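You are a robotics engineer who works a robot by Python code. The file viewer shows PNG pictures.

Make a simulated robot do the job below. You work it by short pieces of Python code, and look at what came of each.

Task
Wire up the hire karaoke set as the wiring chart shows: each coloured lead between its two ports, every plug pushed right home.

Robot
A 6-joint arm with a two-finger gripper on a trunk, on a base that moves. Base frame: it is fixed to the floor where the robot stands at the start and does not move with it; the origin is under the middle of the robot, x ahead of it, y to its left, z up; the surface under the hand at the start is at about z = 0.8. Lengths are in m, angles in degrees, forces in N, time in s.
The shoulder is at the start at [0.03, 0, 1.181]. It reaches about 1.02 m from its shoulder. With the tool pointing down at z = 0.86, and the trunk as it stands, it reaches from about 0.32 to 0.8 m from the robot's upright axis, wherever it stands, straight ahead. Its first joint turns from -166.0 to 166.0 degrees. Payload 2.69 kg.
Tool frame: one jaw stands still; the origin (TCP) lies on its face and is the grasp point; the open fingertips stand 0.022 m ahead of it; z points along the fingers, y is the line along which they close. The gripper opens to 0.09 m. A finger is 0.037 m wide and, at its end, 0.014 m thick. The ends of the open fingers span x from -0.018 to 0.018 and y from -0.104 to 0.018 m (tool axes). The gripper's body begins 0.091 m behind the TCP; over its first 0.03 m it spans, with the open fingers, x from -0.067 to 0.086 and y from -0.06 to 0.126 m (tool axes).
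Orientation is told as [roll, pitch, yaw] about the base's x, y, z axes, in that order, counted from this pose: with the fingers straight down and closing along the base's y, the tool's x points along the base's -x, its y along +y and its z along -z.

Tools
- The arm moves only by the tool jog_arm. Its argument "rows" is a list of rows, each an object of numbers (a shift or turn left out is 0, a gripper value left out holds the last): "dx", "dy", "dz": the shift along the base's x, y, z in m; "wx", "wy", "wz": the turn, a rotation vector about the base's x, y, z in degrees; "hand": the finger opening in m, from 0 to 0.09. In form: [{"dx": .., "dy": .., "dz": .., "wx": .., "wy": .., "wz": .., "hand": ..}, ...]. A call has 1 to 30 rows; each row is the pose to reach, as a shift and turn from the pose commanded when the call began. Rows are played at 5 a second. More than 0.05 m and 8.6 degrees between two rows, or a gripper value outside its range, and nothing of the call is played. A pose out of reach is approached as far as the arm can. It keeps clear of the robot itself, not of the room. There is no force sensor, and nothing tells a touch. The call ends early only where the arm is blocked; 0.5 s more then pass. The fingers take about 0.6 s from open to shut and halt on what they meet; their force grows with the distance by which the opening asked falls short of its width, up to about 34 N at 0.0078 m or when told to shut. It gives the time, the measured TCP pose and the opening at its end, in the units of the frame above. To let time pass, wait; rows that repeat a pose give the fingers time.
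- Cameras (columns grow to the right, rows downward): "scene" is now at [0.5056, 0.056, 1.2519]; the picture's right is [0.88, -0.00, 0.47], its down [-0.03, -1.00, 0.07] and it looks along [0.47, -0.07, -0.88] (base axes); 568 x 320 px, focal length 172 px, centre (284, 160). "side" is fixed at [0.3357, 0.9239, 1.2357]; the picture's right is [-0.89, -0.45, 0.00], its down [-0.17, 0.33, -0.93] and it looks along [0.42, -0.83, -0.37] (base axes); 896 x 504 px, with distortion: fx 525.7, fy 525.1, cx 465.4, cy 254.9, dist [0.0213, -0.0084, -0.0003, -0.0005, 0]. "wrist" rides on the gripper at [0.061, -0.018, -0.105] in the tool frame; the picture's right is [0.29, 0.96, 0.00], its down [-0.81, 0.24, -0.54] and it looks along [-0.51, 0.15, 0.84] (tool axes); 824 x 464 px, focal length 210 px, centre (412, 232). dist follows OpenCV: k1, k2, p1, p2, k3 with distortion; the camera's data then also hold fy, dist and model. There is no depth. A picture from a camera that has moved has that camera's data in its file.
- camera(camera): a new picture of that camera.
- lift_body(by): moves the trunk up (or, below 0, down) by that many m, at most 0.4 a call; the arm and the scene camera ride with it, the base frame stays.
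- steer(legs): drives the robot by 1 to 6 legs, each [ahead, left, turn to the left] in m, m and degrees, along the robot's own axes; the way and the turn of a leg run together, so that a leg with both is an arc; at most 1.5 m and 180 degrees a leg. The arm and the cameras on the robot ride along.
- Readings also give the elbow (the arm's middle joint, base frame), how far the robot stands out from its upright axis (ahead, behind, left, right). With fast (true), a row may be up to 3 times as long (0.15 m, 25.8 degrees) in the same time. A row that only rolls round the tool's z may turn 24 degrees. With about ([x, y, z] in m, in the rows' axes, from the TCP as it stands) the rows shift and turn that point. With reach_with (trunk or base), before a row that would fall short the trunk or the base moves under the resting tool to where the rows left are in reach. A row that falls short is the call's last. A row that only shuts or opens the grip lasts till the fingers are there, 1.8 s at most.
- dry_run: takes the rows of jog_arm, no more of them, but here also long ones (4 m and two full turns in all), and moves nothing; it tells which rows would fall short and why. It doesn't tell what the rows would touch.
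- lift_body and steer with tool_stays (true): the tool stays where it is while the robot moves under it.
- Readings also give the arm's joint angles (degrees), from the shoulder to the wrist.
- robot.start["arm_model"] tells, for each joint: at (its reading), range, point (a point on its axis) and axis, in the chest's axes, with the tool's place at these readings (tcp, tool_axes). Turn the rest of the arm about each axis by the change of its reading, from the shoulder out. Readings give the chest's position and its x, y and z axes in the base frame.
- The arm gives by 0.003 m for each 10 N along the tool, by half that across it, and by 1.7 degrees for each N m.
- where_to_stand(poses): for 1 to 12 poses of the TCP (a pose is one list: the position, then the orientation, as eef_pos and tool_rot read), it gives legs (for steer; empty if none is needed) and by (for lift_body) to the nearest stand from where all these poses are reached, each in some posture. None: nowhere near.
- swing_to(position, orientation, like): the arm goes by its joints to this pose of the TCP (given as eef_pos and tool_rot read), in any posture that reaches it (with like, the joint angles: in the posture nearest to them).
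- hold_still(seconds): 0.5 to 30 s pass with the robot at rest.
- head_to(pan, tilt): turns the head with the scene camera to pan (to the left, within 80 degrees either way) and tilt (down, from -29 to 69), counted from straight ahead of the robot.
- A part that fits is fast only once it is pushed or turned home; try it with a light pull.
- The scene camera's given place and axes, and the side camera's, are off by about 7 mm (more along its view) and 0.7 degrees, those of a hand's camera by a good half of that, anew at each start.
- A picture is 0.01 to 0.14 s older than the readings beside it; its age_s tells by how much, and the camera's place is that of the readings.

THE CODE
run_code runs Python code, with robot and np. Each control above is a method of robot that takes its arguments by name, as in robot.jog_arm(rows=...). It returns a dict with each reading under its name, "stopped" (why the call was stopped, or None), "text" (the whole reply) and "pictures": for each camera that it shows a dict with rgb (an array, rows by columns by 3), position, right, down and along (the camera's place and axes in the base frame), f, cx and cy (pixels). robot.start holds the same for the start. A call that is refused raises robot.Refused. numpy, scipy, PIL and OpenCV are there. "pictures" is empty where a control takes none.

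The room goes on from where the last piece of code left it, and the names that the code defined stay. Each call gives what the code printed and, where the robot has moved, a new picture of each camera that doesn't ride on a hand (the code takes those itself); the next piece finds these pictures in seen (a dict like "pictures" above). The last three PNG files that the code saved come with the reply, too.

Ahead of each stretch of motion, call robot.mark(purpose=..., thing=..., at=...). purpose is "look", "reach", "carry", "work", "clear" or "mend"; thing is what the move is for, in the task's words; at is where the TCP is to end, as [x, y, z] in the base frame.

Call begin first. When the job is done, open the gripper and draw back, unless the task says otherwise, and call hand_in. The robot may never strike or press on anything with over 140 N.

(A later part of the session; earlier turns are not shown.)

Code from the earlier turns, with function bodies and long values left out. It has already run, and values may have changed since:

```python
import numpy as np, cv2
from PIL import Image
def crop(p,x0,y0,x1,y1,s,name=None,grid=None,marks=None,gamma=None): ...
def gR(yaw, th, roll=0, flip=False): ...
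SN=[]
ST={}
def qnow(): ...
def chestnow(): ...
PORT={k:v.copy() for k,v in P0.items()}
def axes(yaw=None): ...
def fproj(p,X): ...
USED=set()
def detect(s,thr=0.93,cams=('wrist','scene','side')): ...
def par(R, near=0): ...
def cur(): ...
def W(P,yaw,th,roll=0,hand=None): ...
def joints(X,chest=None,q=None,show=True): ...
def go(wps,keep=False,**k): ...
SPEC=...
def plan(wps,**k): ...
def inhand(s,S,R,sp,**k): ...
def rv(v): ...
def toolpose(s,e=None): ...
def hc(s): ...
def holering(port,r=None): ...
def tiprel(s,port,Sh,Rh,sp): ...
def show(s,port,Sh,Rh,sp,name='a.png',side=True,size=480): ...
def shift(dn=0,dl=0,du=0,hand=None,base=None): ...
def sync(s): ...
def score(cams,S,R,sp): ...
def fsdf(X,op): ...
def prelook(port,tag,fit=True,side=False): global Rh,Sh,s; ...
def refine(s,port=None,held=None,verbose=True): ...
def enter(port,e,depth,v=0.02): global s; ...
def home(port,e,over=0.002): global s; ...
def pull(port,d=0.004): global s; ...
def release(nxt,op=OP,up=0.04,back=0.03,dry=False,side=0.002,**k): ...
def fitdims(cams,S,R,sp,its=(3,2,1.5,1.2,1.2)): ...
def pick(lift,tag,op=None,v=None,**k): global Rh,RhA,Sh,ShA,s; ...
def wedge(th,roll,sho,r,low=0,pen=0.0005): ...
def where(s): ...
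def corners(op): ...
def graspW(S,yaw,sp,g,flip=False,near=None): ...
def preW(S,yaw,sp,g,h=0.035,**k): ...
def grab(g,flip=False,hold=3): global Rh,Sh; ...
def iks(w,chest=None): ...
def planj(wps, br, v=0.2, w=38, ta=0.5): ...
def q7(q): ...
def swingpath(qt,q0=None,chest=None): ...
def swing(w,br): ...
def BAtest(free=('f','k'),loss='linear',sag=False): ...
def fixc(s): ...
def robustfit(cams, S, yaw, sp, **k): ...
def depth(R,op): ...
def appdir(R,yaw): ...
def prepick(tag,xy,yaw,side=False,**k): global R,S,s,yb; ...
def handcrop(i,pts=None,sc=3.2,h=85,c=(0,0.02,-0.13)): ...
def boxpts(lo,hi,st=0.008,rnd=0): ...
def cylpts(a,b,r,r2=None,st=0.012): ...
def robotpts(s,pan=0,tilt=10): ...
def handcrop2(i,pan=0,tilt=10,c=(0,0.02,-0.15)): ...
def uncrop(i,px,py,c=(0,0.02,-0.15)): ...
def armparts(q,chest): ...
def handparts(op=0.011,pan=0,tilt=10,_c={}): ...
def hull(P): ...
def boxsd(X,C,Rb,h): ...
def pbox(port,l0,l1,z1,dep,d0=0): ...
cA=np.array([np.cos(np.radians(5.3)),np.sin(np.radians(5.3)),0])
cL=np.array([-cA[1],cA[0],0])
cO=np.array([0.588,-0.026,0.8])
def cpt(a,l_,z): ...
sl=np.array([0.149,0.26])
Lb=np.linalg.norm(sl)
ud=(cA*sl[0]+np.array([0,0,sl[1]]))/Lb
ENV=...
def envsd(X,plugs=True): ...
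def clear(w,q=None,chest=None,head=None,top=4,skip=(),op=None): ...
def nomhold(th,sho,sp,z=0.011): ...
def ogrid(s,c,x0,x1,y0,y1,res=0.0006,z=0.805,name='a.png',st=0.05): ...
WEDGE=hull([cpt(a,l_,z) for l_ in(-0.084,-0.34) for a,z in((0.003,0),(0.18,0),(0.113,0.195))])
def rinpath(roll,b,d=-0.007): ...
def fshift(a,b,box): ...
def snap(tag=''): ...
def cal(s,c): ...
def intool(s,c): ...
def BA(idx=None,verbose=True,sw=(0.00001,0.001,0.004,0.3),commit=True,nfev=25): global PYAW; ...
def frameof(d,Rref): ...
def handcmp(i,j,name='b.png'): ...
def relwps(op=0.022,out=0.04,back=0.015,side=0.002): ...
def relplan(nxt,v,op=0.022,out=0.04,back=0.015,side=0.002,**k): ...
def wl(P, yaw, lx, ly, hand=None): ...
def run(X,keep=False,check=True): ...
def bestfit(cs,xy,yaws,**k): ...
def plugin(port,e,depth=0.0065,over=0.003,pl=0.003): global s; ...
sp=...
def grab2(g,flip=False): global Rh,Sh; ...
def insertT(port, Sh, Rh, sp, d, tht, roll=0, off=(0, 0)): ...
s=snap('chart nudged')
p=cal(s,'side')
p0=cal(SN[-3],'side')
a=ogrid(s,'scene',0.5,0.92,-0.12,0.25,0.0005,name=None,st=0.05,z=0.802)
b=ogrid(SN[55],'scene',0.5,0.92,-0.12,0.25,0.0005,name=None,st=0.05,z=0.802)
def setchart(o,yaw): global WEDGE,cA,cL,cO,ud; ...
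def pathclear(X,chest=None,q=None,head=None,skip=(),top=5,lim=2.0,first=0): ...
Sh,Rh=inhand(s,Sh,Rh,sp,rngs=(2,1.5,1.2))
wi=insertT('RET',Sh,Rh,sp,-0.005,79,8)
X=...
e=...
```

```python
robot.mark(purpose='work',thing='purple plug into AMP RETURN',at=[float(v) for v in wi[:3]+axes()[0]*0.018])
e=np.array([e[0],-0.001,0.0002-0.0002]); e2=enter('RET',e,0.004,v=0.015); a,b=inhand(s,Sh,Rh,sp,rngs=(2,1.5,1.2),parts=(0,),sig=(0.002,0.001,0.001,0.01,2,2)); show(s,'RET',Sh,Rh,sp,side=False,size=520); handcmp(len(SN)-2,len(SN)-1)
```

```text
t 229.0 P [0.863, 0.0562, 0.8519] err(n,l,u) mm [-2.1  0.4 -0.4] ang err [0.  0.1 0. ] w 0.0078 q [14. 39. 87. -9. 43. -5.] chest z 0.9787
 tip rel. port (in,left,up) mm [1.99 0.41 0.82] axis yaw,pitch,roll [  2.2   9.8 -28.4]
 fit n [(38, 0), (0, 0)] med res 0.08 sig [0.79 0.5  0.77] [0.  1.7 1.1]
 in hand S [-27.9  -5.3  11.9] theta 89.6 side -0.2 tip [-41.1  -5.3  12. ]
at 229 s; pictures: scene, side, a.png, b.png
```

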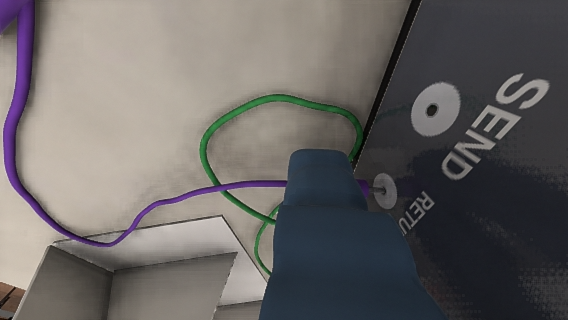

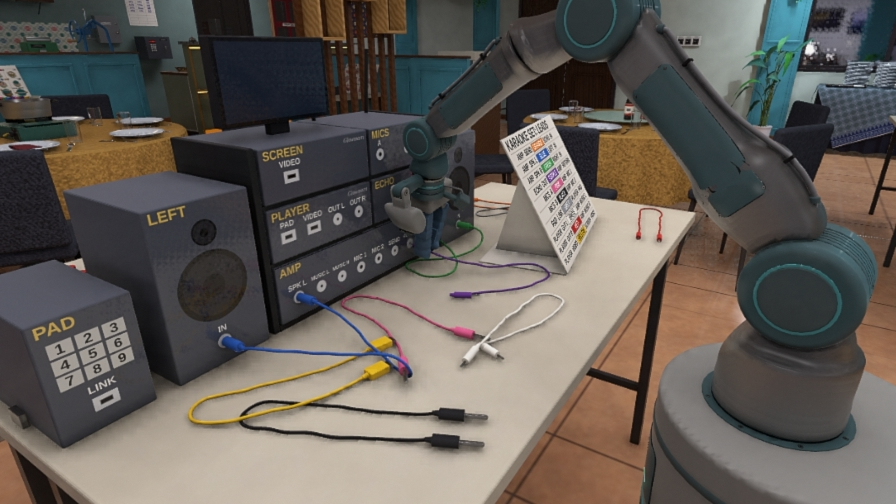

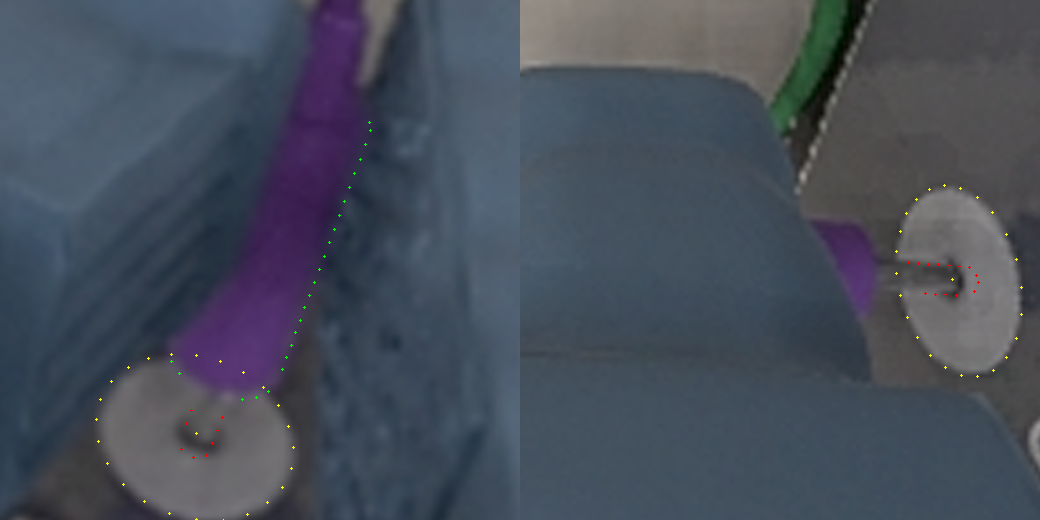

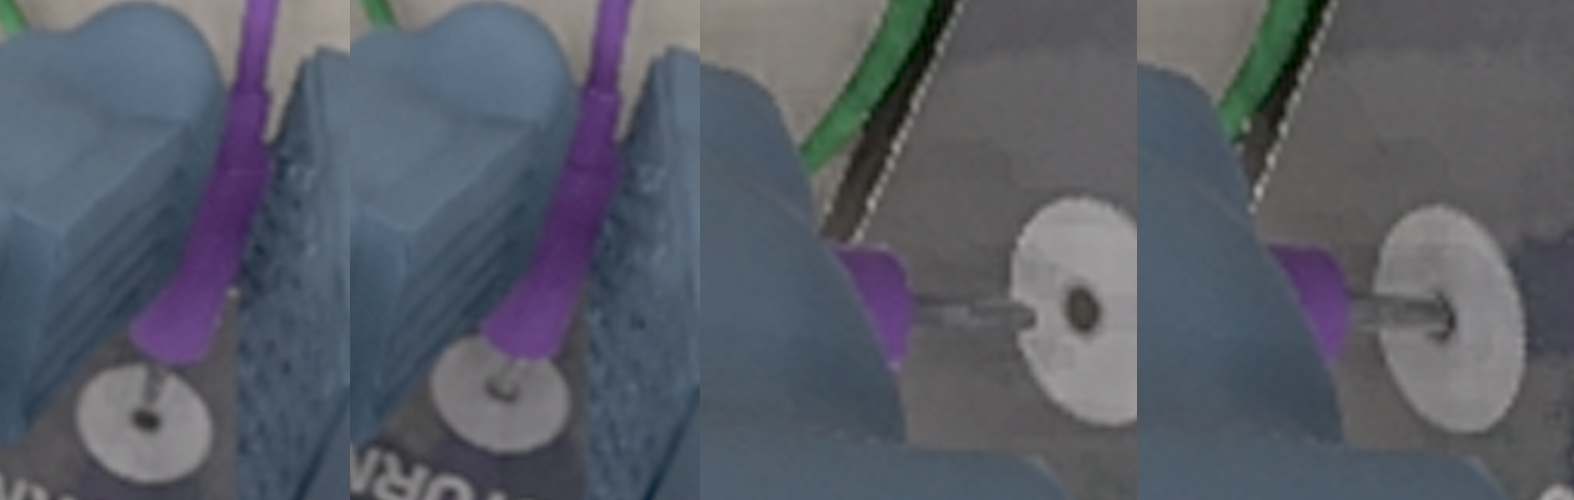

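```python
def level(port,e,depth=0.008,arm=0.037):
    global s,Sh,Rh
    n,l,u=axes(); P_,R_=toolpose(s); d=R_@Rh[:,0]; off=np.array([d@l,d@u])*arm-e[1:]
    w1=shift(max(0.0045-e[0],0.0005),-e[1]*0.6,-e[2]*0.6); w2=shift(depth-e[0],off[0],off[1])
    go([w1,w2],v=0.015,ta=0.3,keep=True)
    s=snap(port+' level'); P_,R_=toolpose(s); nt=R_.T@n; piv=Sh+Rh[:,0]*(sp['Lp']-arm); Rn=frameof(nt,Rh); Sn=piv+nt*(arm-sp['Lp'])
    refine(s,None,(Sn,Rn,sp),verbose=False)
    Sh,Rh=inhand(s,Sn,Rn,sp,rngs=(2.5,2,1.5,1.2),parts=(0,),sig=(0.002,0.001,0.0015,0.01,4,3)); return tiprel(s,port,Sh,Rh,sp)
Sh0,Rh0=Sh.copy(),Rh.copy(); e3=level('RET',e2); show(s,'RET',Sh,Rh,sp,side=False,size=520); handcmp(len(SN)-2,len(SN)-1); print(clear(np.r_[toolpose(s)[0],par(toolpose(s)[1]),0.008]))
```

```text
t 230.4 P [0.8689, 0.0559, 0.8566] err(n,l,u) mm [-2.2 -0.3 -1.2] ang err [ 0.2  0.8 -0.1] w 0.0078 q [13. 39. 85. -9. 45. -5.] chest z 0.9783
 fit n [(29, 0), (0, 0)] med res 0.07 sig [1.15 0.57 0.82] [0.  2.3 1.3]
 in hand S [-27.8  -5.5  15.3] theta 80.0 side -1.1 tip [-40.8  -5.8  17.6]
 tip rel. port (in,left,up) mm [ 6.39  0.31 -1.44] axis yaw,pitch,roll [  0.2   0.1 -28.8]
[(8.0, 'teal', 'stack'), (14.3, 'mov', 'SPKR'), (16.2, 'fix', 'stack'), (18.1, 'mov', 'stack')]
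at 231 s; pictures: scene, side, a.png, b.png
```

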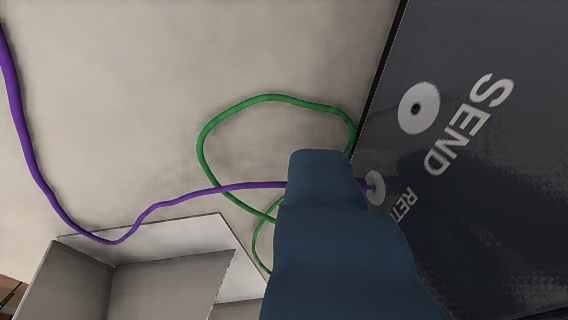

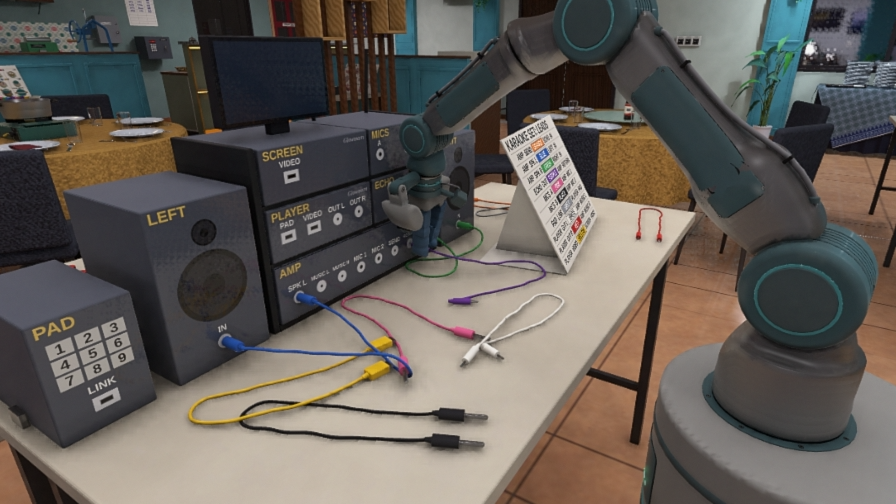

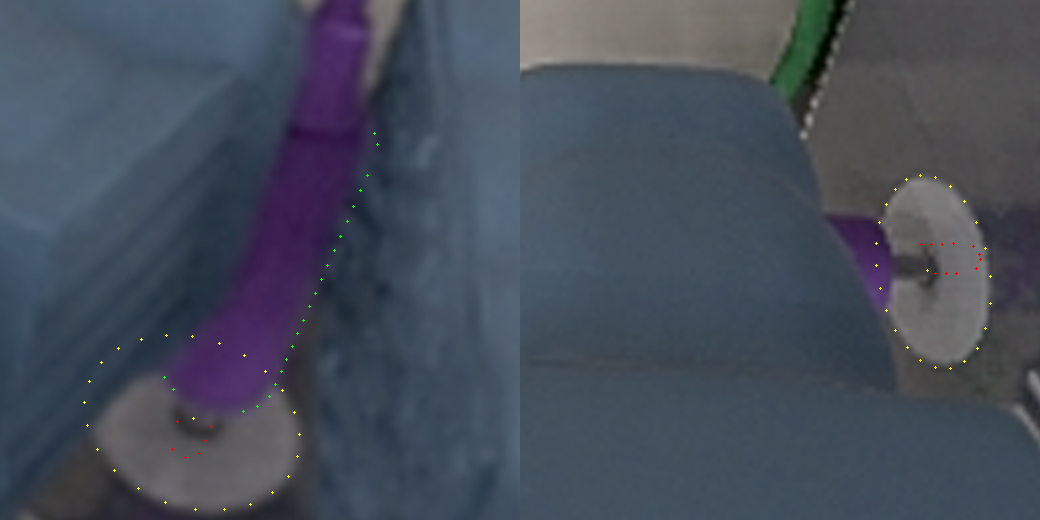

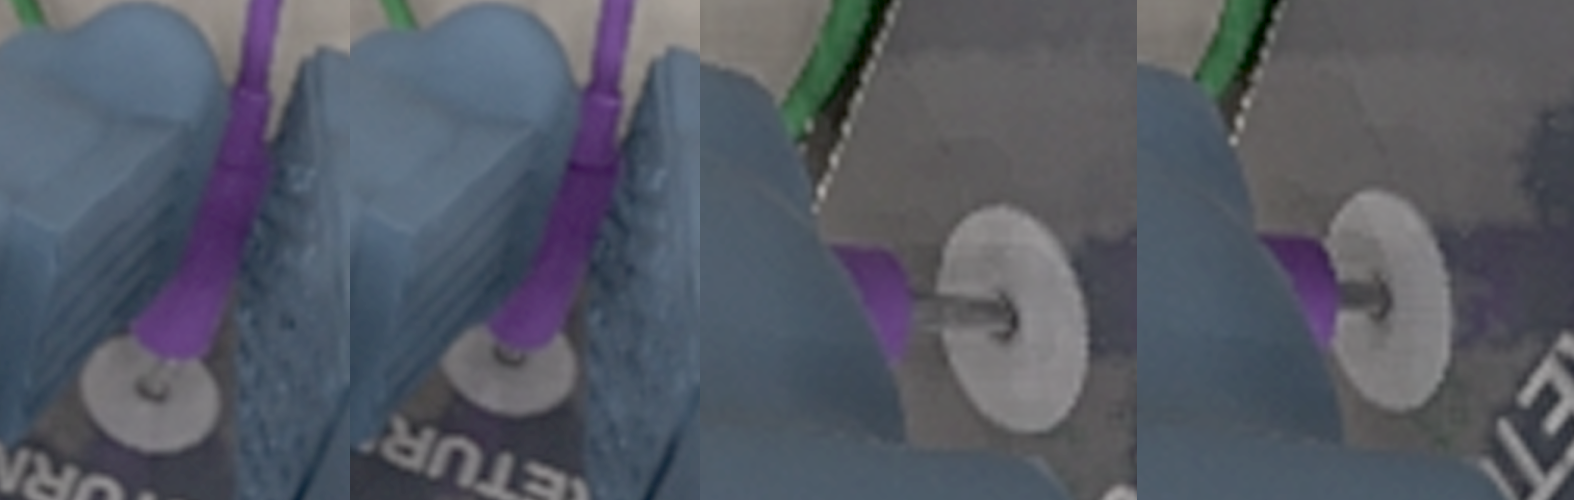

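```python
def tiltback(w,deg,arm=0.037):
    R_=gR(*w[3:6]); n=axes()[0]; piv=Sh+Rh[:,0]*(sp['Lp']-arm); y=R_[:,1]-n*(R_[:,1]@n); y/=np.linalg.norm(y); R2=rv(-y*np.radians(deg))@R_
    return W(w[:3]+R_@piv-R2@piv,*par(R2,w[3]),w[6])
def seat(port,e,over=0.002,tb=2.0,du=0.001):
    global s,Sh,Rh
    go([tiltback(shift(sp['Lp']-e[0]+over,0,du),tb)],v=0.025,ta=0.3,keep=True)
    s=snap(port+' home'); P_,R_=toolpose(s); nt=R_.T@axes()[0]; piv=Sh+Rh[:,0]*(sp['Lp']-0.037); Rn=frameof(nt,Rh); Sn=piv+nt*(0.037-sp['Lp']); refine(s,None,(Sn,Rn,sp),verbose=False)
    Sh,Rh=inhand(s,Sn,Rn,sp,rngs=(2,1.5,1.2),parts=(0,),sig=(0.002,0.001,0.0015,0.01,2,2)); e=tiprel(s,port,Sh,Rh,sp)
    print(' pressing by mm %.1f'%((ST['cmd'][0]-toolpose(s)[0])@axes()[0]*1000),clear(np.r_[toolpose(s)[0],par(toolpose(s)[1]),0.008],top=3)); return e
e4=seat('RET',e3); show(s,'RET',Sh,Rh,sp,side=False,size=520); handcmp(len(SN)-2,len(SN)-1)
```

```text
t 231.9 P [0.8732, 0.0571, 0.8564] err(n,l,u) mm [-6.5  1.3 -2.1] ang err [ 0.2  1.3 -0.1] w 0.0077 q [13. 40. 85. -8. 43. -5.] chest z 0.9798
 fit n [(35, 0), (0, 0)] med res 0.14 sig [1.14 0.59 0.81] [0.  1.5 1. ]
 in hand S [-27.2  -6.1  16.2] theta 78.7 side -1.4 tip [-40.2  -6.4  18.8]
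 tip rel. port (in,left,up) mm [11.58  0.04 -0.48] axis yaw,pitch,roll [ -0.    0.5 -28.7]
 pressing by mm 6.4 [(5.7, 'teal', 'stack'), (10.4, 'fix', 'stack'), (12.7, 'mov', 'stack')]
at 232 s; pictures: scene, side, a.png, b.png
```

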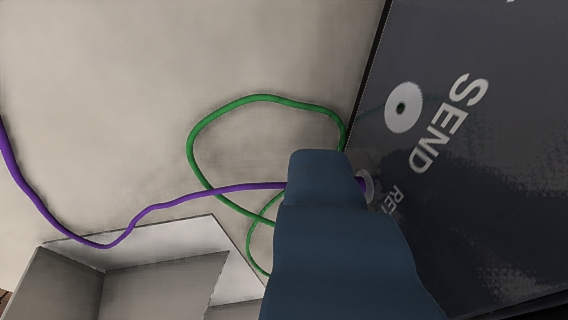

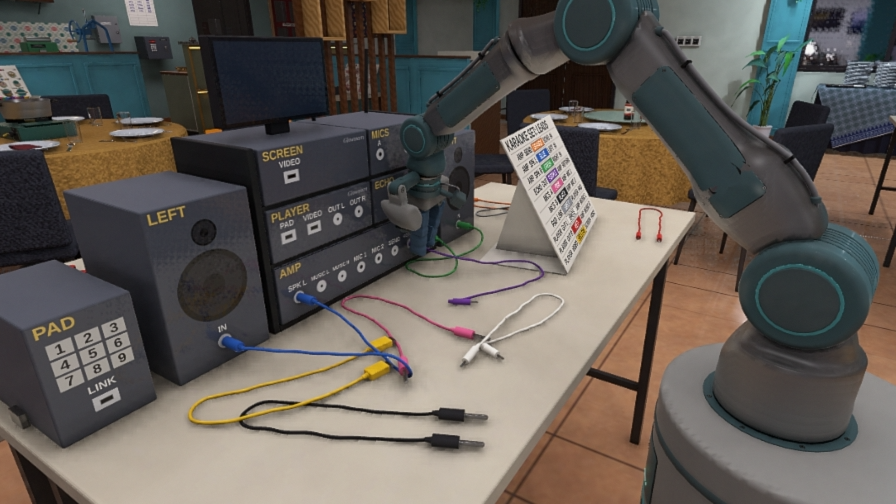

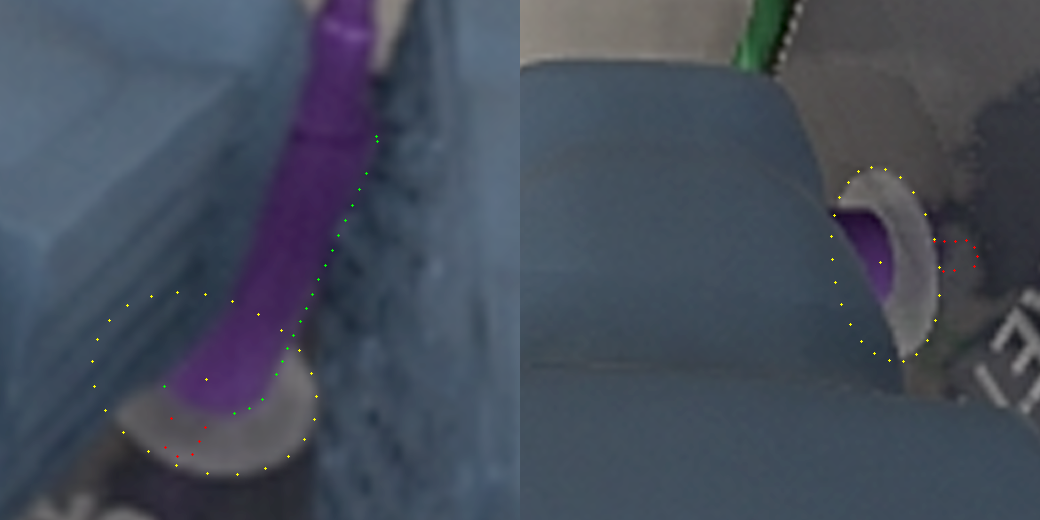

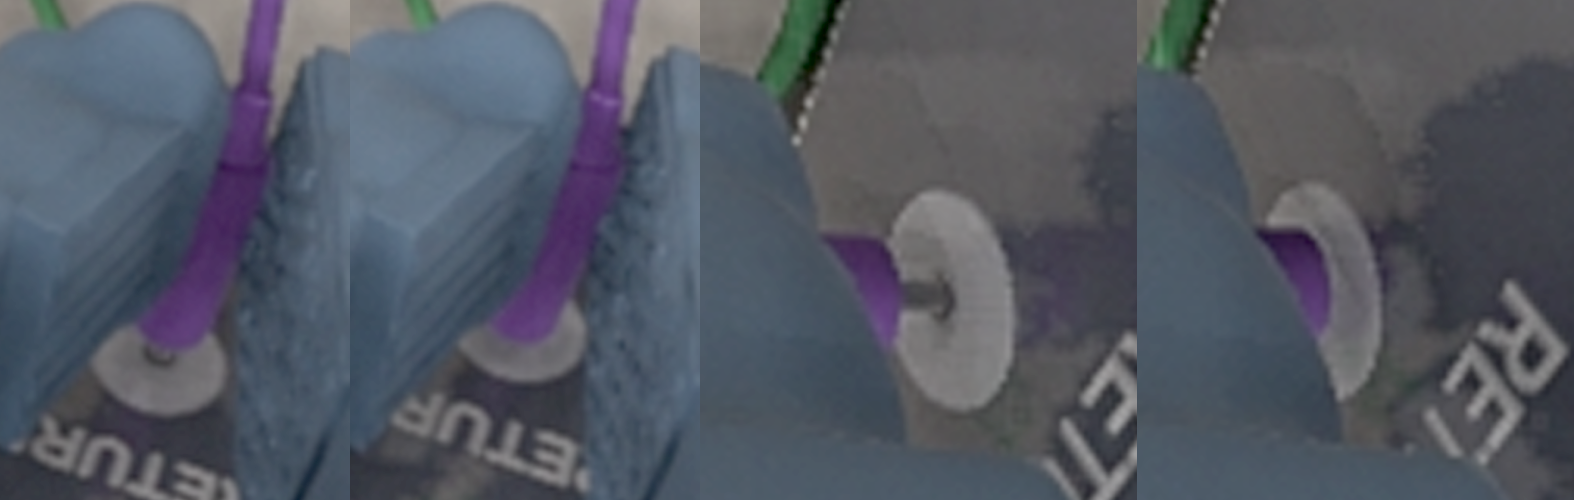

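```python
def gapview(s,port,r=None,cams=('wrist','scene'),size=520,name='a.png',gaps=(0,0.002),gamma=0.6):
    n,l,u=axes(); r=r or SPEC[PK[port]].get('r'); ims=[]; an=np.linspace(0,2*np.pi,36,endpoint=False)
    for c in cams:
        p=cal(s,c); uv=fproj(p,holering(port)); cc=(uv.max(0)+uv.min(0))/2; h=int((uv.max(0)-uv.min(0)).max()*0.75+2); sc=size/(2*h); x0,y0=int(cc[0])-h,int(cc[1])-h
        im=np.ascontiguousarray(cv2.resize(crop(p,x0,y0,x0+2*h,y0+2*h,sc,gamma=gamma),(size,size)))
        def dots(X,col):
            for q in fproj(p,X): cv2.circle(im,(int(round((q[0]-x0+0.5)*sc-0.5)),int(round((q[1]-y0+0.5)*sc-0.5))),1,col,-1)
        dots(holering(port),(255,255,0))
        for g,col in zip(gaps,((0,255,0),(255,0,0))):
            if r: dots(PORT[port]-n*g+r*(np.cos(an)[:,None]*l+np.sin(an)[:,None]*u),col)
            else:
                q=SPEC[PK[port]]; t=np.linspace(-1,1,9); dots(PORT[port]-n*g+np.array([a*q['w']*l+b*q['h']*u for a,b in [(x,y) for x in t for y in(-1,1)]+[(x,y) for y in t[::2] for x in(-1,1)]]),col)
        ims.append(im)
    im=np.hstack(ims)
    if name: Image.fromarray(im).save(name)
    return im
PK={k:'jack' for k in('SPKL','SPKR','LIN','RIN','MIC1','MIC2','MA','MB')}; PK.update({k:'rca' for k in('MUSL','MUSR','SEND','RET','OUTL','OUTR','EIN','EOUT')}); PK.update(PPAD='usb',LINK='usb',PVID='hdmi',SVID='hdmi')
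g1=gapview(s,'RET',name=None); e5=pull('RET',0.0064+0.0025); g2=gapview(s,'RET',name=None); Image.fromarray(np.vstack([g1,g2])).save('a.png'); handcmp(len(SN)-2,len(SN)-1)
```

```text
t 232.9 P [0.8732, 0.0562, 0.8577] err(n,l,u) mm [ 2.5  0.4 -0.8] ang err [ 0.5  0.1 -0.1] w 0.0077 q [14. 38. 87. -8. 41. -6.] chest z 0.9788
 tip rel. port (in,left,up) mm [11.66  0.58  1.07] axis yaw,pitch,roll [  0.5   1.6 -28.7]
at 233 s; pictures: scene, side, a.png, b.png
```

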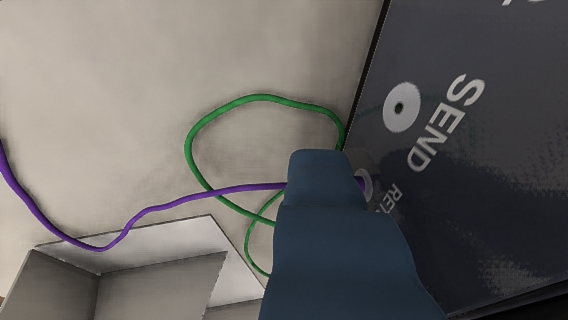

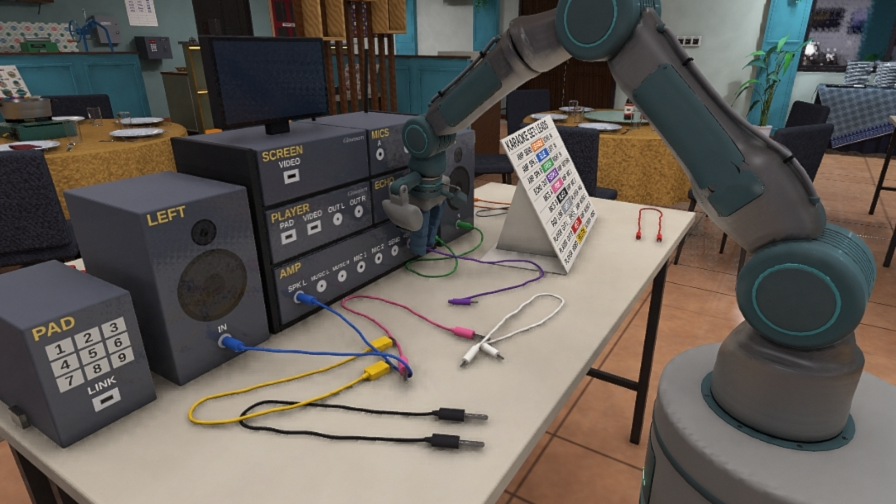

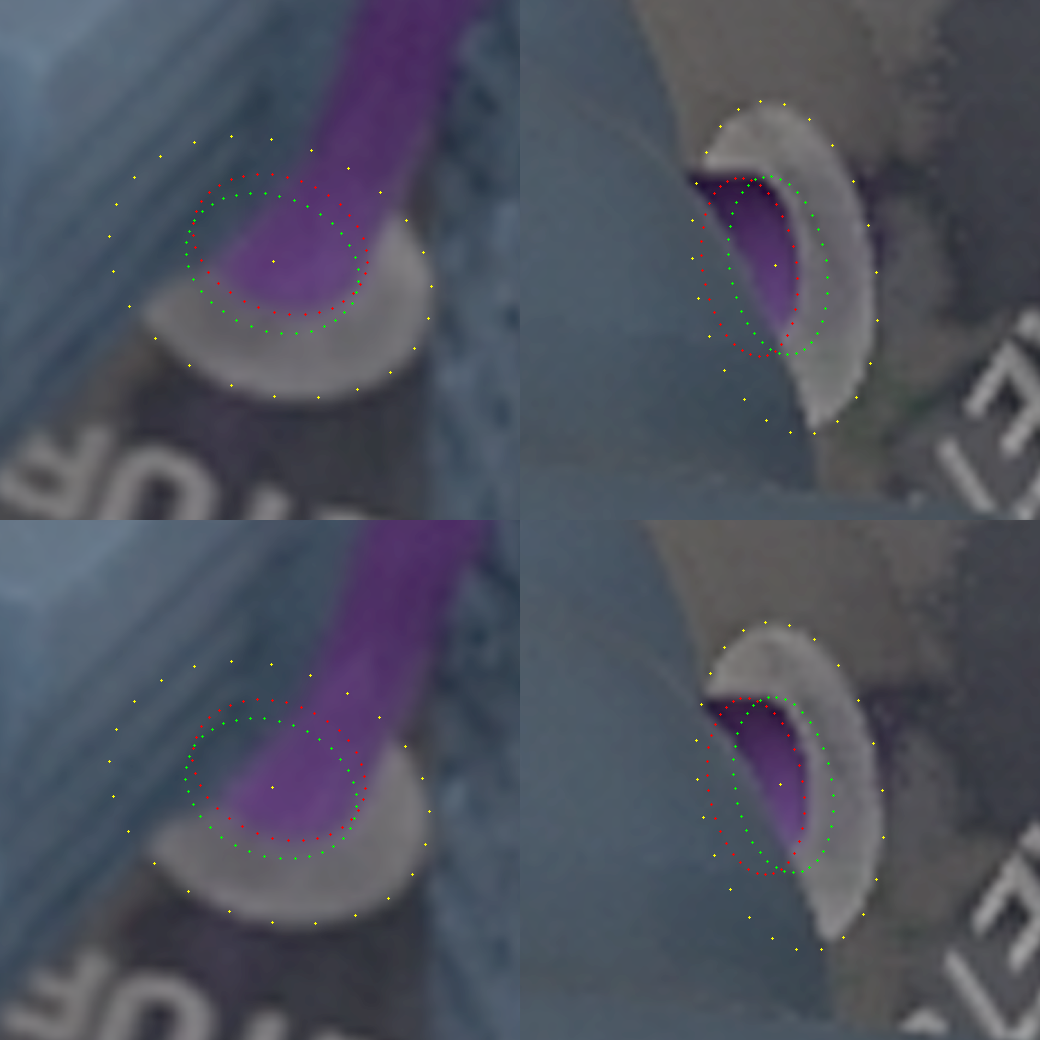

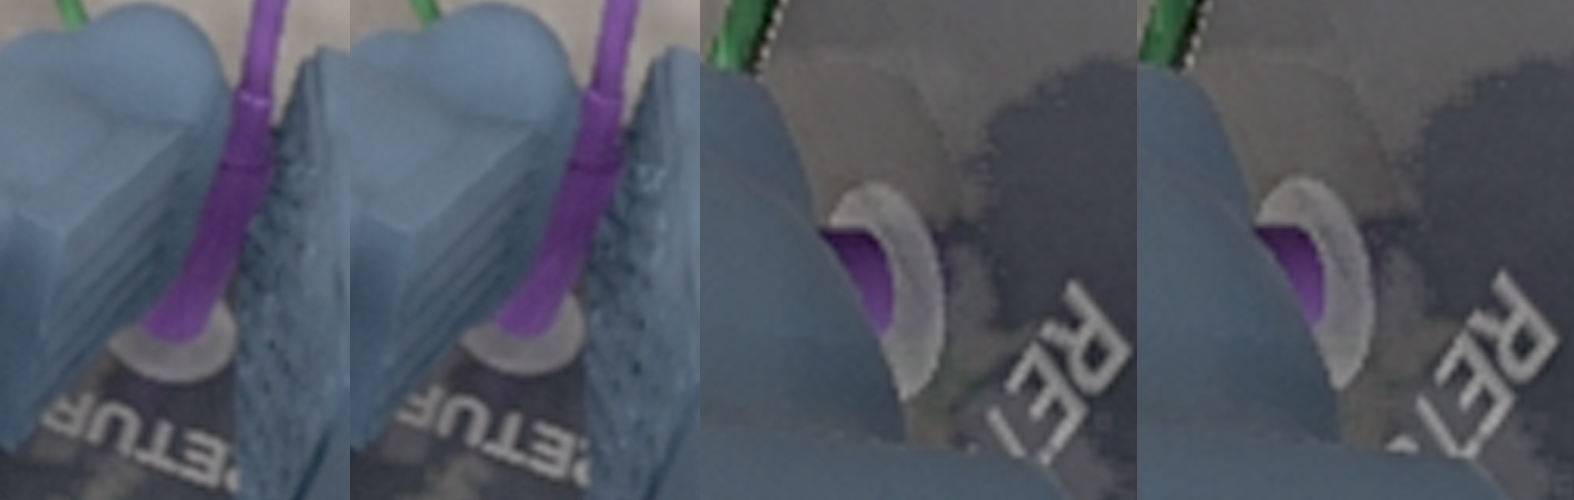

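```python
tg={x['tag']:i for i,x in enumerate(SN)}
ims=[gapview(SN[tg['SPKR pull']],'SPKR',name=None,size=380),gapview(SN[tg['RIN pull']],'RIN',name=None,size=380),gapview(SN[tg['purple1 pre']],'SPKL',name=None,size=380),gapview(SN[tg['purple1 lifted']],'SPKR',name=None,size=380),gapview(SN[19],'LIN',name=None,size=380),gapview(SN[tg['RET pre']],'RIN',name=None,size=380)]
Image.fromarray(np.vstack([np.hstack(ims[i:i+2]) for i in(0,2,4)])).save('a.png')
for t in ('purple1 lifted','purple laid'):
    x=SN[tg[t]]; print(fitdims(hc(x),Sh0,Rh0,sp))
```

```text
{'L': np.float64(31.96), 'r': np.float64(5.66), 'Lp': np.float64(13.4), 'rp': np.float64(1.53)} [-0.0283 -0.0055  0.0122] yaw -179.2 pitch 0.0 res 0.09
(array([-0.0283, -0.0055,  0.0122]), array([[-0.9999, -0.0133, -0.0061],
       [-0.0146,  0.9271,  0.3745],
       [ 0.0006,  0.3745, -0.9272]]), {'L': np.float64(0.0319595291130813), 'r': np.float64(0.005663265776879875), 'Lp': np.float64(0.013398275654549135), 'rp': np.float64(0.0015333944147695316)})
{'L': np.float64(30.63), 'r': np.float64(5.5), 'Lp': np.float64(13.82), 'rp': np.float64(1.49)} [-0.028  -0.0055  0.0119] yaw -179.2 pitch 3.3 res 0.10
(array([-0.028 , -0.0055,  0.0119]), array([[-0.9983,  0.0088, -0.0583],
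       [-0.0136,  0.9275,  0.3737],
       [ 0.0574,  0.3738, -0.9257]]), {'L': np.float64(0.030634728491510648), 'r': np.float64(0.00549651522946345), 'Lp': np.float64(0.013824601734375953), 'rp': np.float64(0.0014873259660695803)})
at 233 s; pictures: a.png
```

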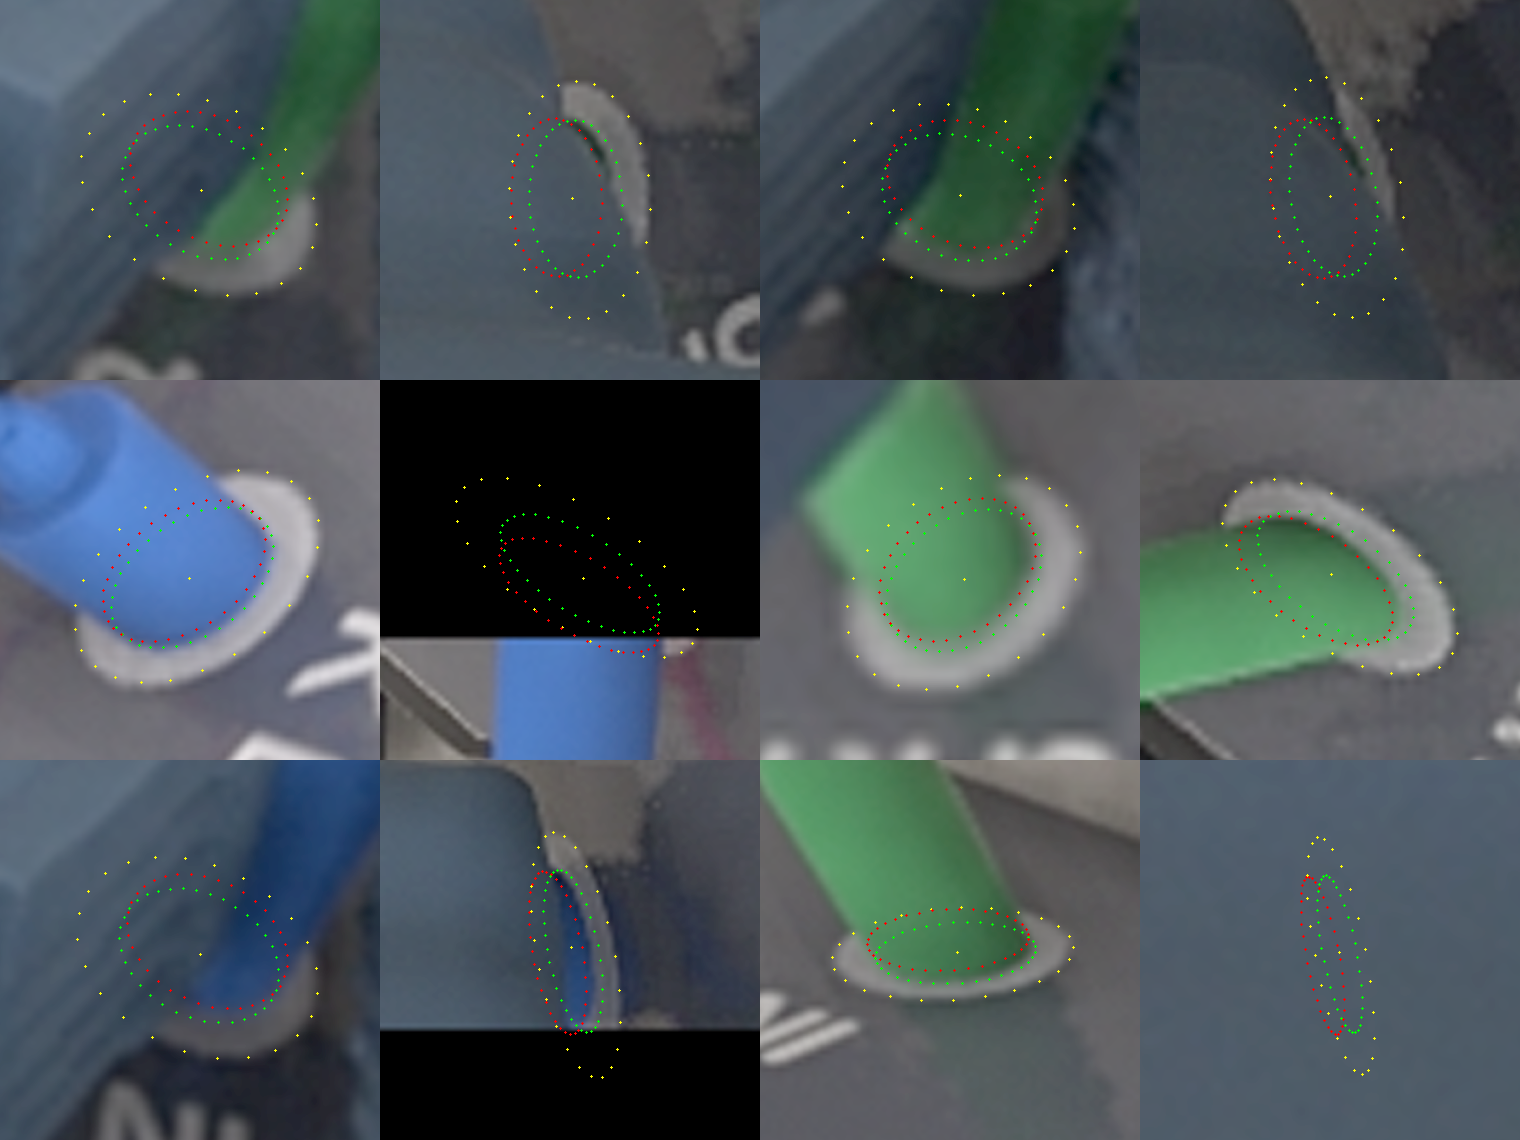

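```python
SPEC['rca'].update(r=0.0056,Lp=0.0134,rp=0.0015)
e6=pull('RET',0.0025); g3=gapview(s,'RET',name=None); Image.fromarray(np.vstack([gapview(SN[-2],'RET',name=None),g3])).save('a.png'); handcmp(len(SN)-2,len(SN)-1)
```

```text
t 233.8 P [0.8727, 0.058, 0.859] err(n,l,u) mm [4.3 2.2 0.5] ang err [ 0.6 -0.2 -0.1] w 0.0077 q [14. 38. 87. -8. 40. -6.] chest z 0.9797
 tip rel. port (in,left,up) mm [11.17  0.74  1.88] axis yaw,pitch,roll [  0.6   1.9 -28.7]
at 234 s; pictures: scene, side, a.png, b.png
```

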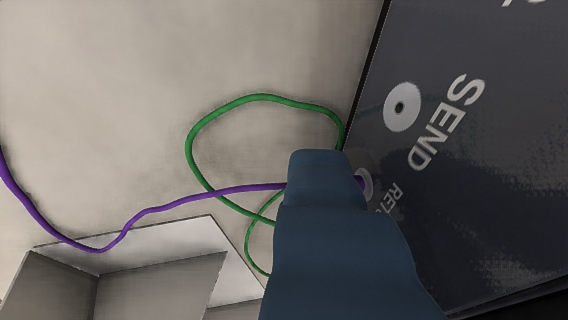

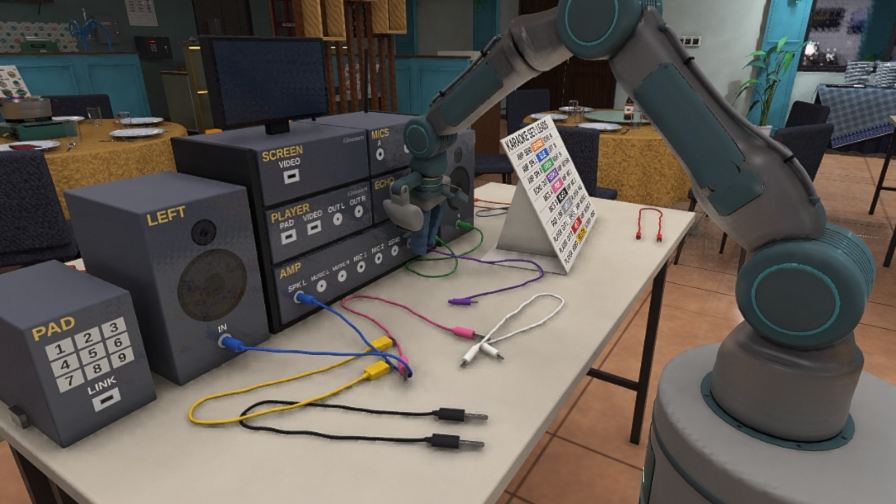

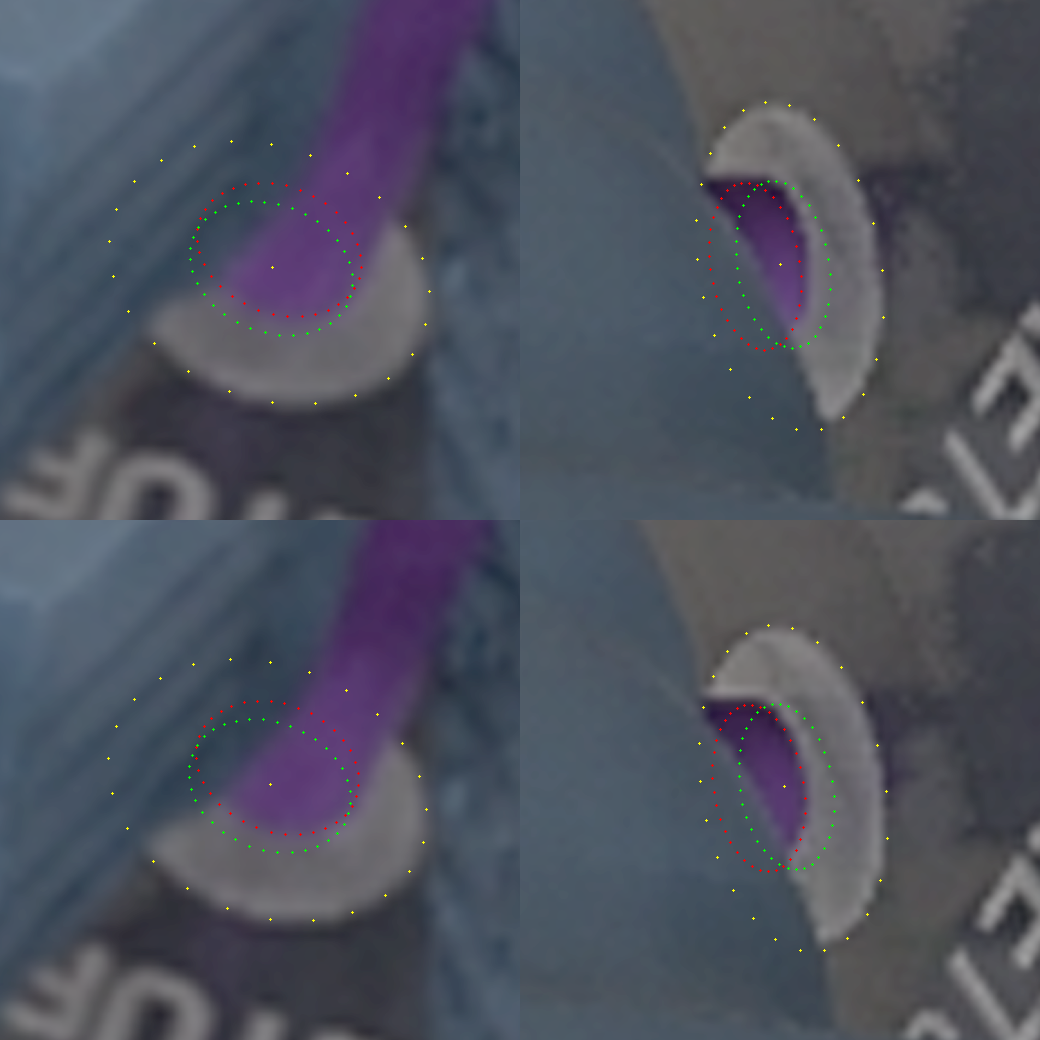

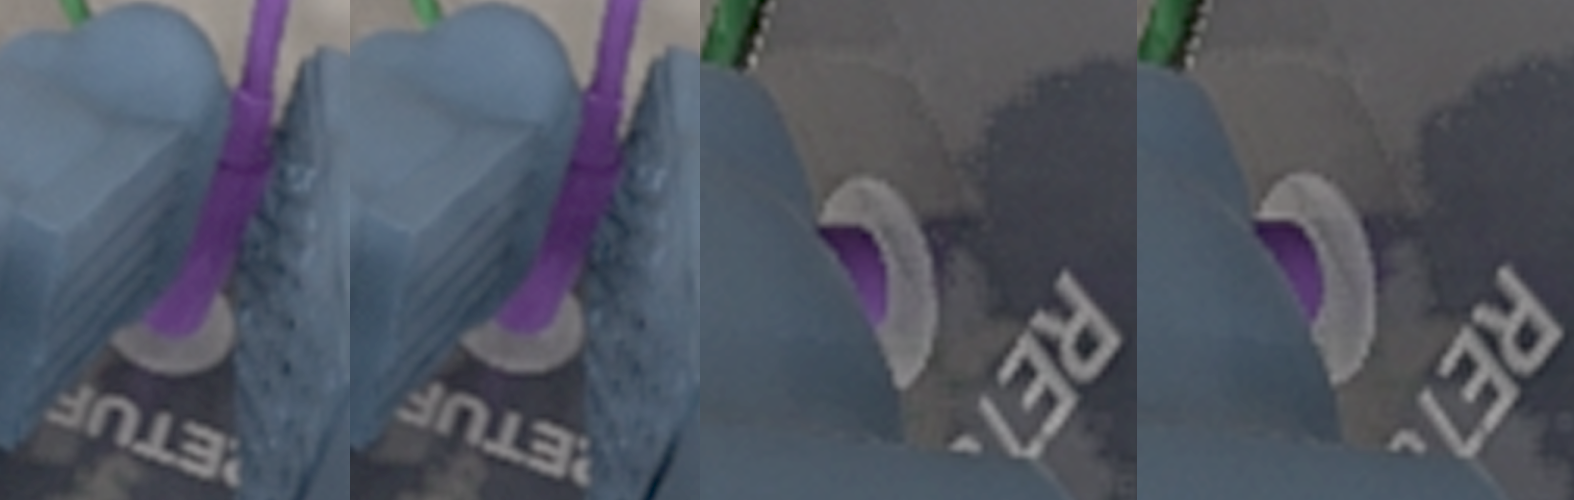

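```python
USED.add('RET'); p=cal(s,'side'); crop(p,420,240,570,330,9,'b.png')
ogrid(s,'side',0.55,0.9,-0.08,0.3,0.0005,name='a.png',st=0.05,z=0.803)
```

```text
at 234 s; pictures: b.png, a.png
```

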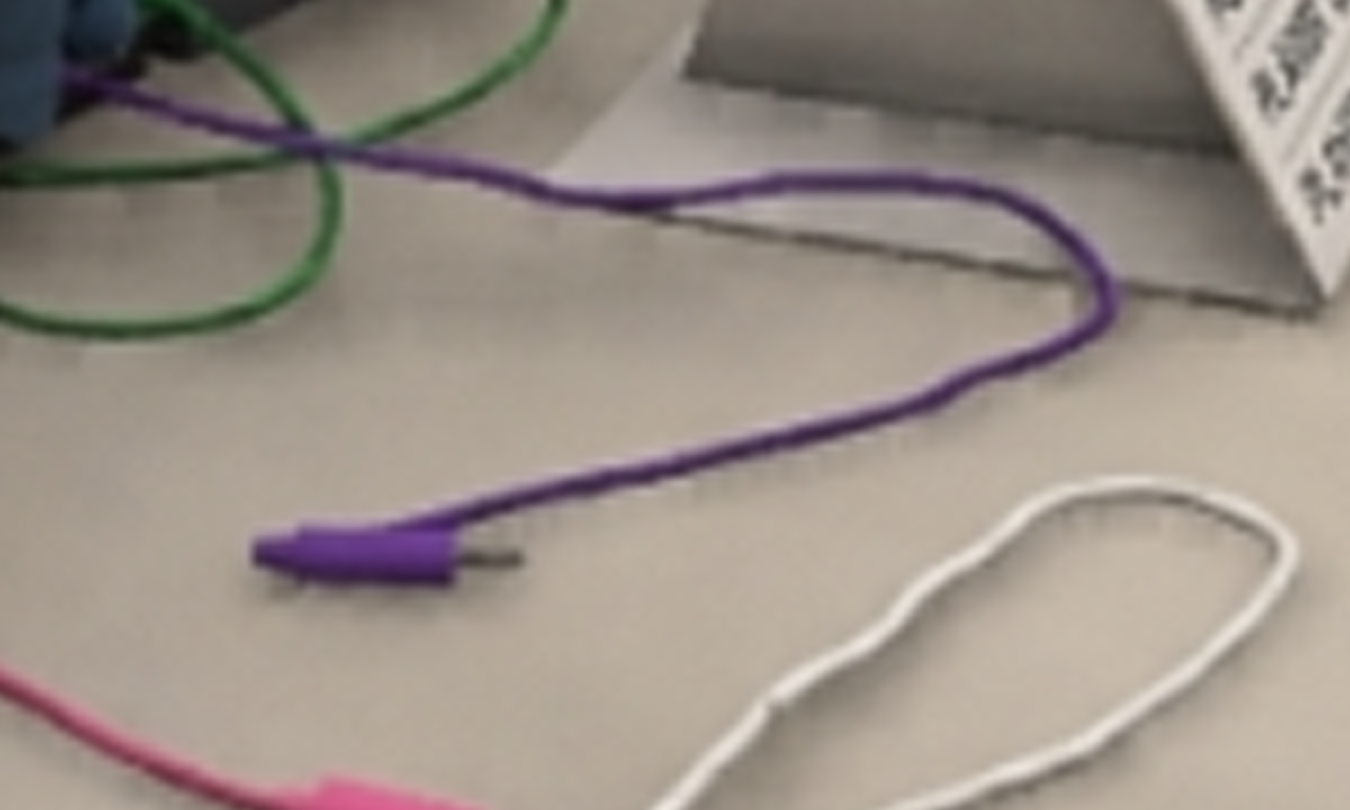

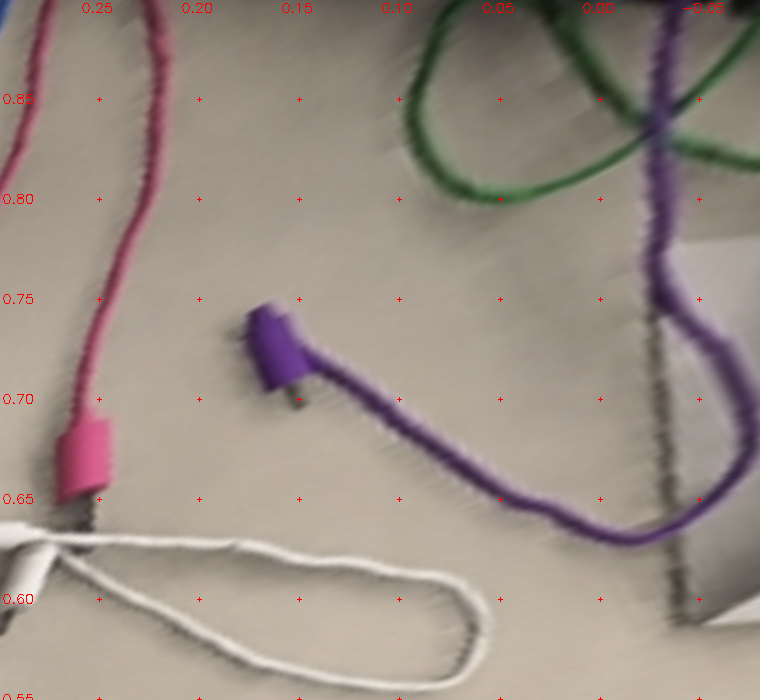

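```python
robot.mark(purpose='clear',thing='purple plug in AMP RETURN',at=[0.8,0.1,0.9])
X=relplan([W([0.79,0.10,0.89],-20,84,8),W([0.712,0.122,0.858],-38,90,8)],[0.16,0.14],op=0.02)
if pathclear(X,skip=('RET',),lim=1.5):
    run(X); s=snap('purple2 above'); detect(s,0.94); refine(s,verbose=False); a=ogrid(s,'wrist',0.6,0.82,0.02,0.24,0.0003,name=None,st=0.02,z=0.803); b=ogrid(s,'scene',0.6,0.82,0.02,0.24,0.0003,name=None,st=0.02,z=0.803); Image.fromarray(np.hstack([a,b])).save('a.png')
    gapview(s,'RET',name='b.png')
```

```text
rows 13 ok True qmin [ 10.  26.  87. -12.  40.  -6.] qmax [ 14.  38. 108.  -8.  50.  34.] step [1. 2. 3. 1. 2. 8.] end [ 10.  26. 108.  -9.  50.  34.] err 0.0
 clear [(3.7, 'mov', 'SPKR', 0), (12.7, 'teal', 'stack', 0), (15.0, 'fix', 'stack', 0), (17.2, 'mov', 'stack', 0), (29.0, 'body', 'stack', 0)]
t 237.0 P [0.711, 0.1231, 0.8584] err(n,l,u) mm [-1.1  1.   0.4] ang err [0.2 0.2 0.2] w 0.0198 q [ 10.  26. 108.  -9.  50.  34.] chest z 0.9788
at 237 s; pictures: scene, side, a.png, b.png
```

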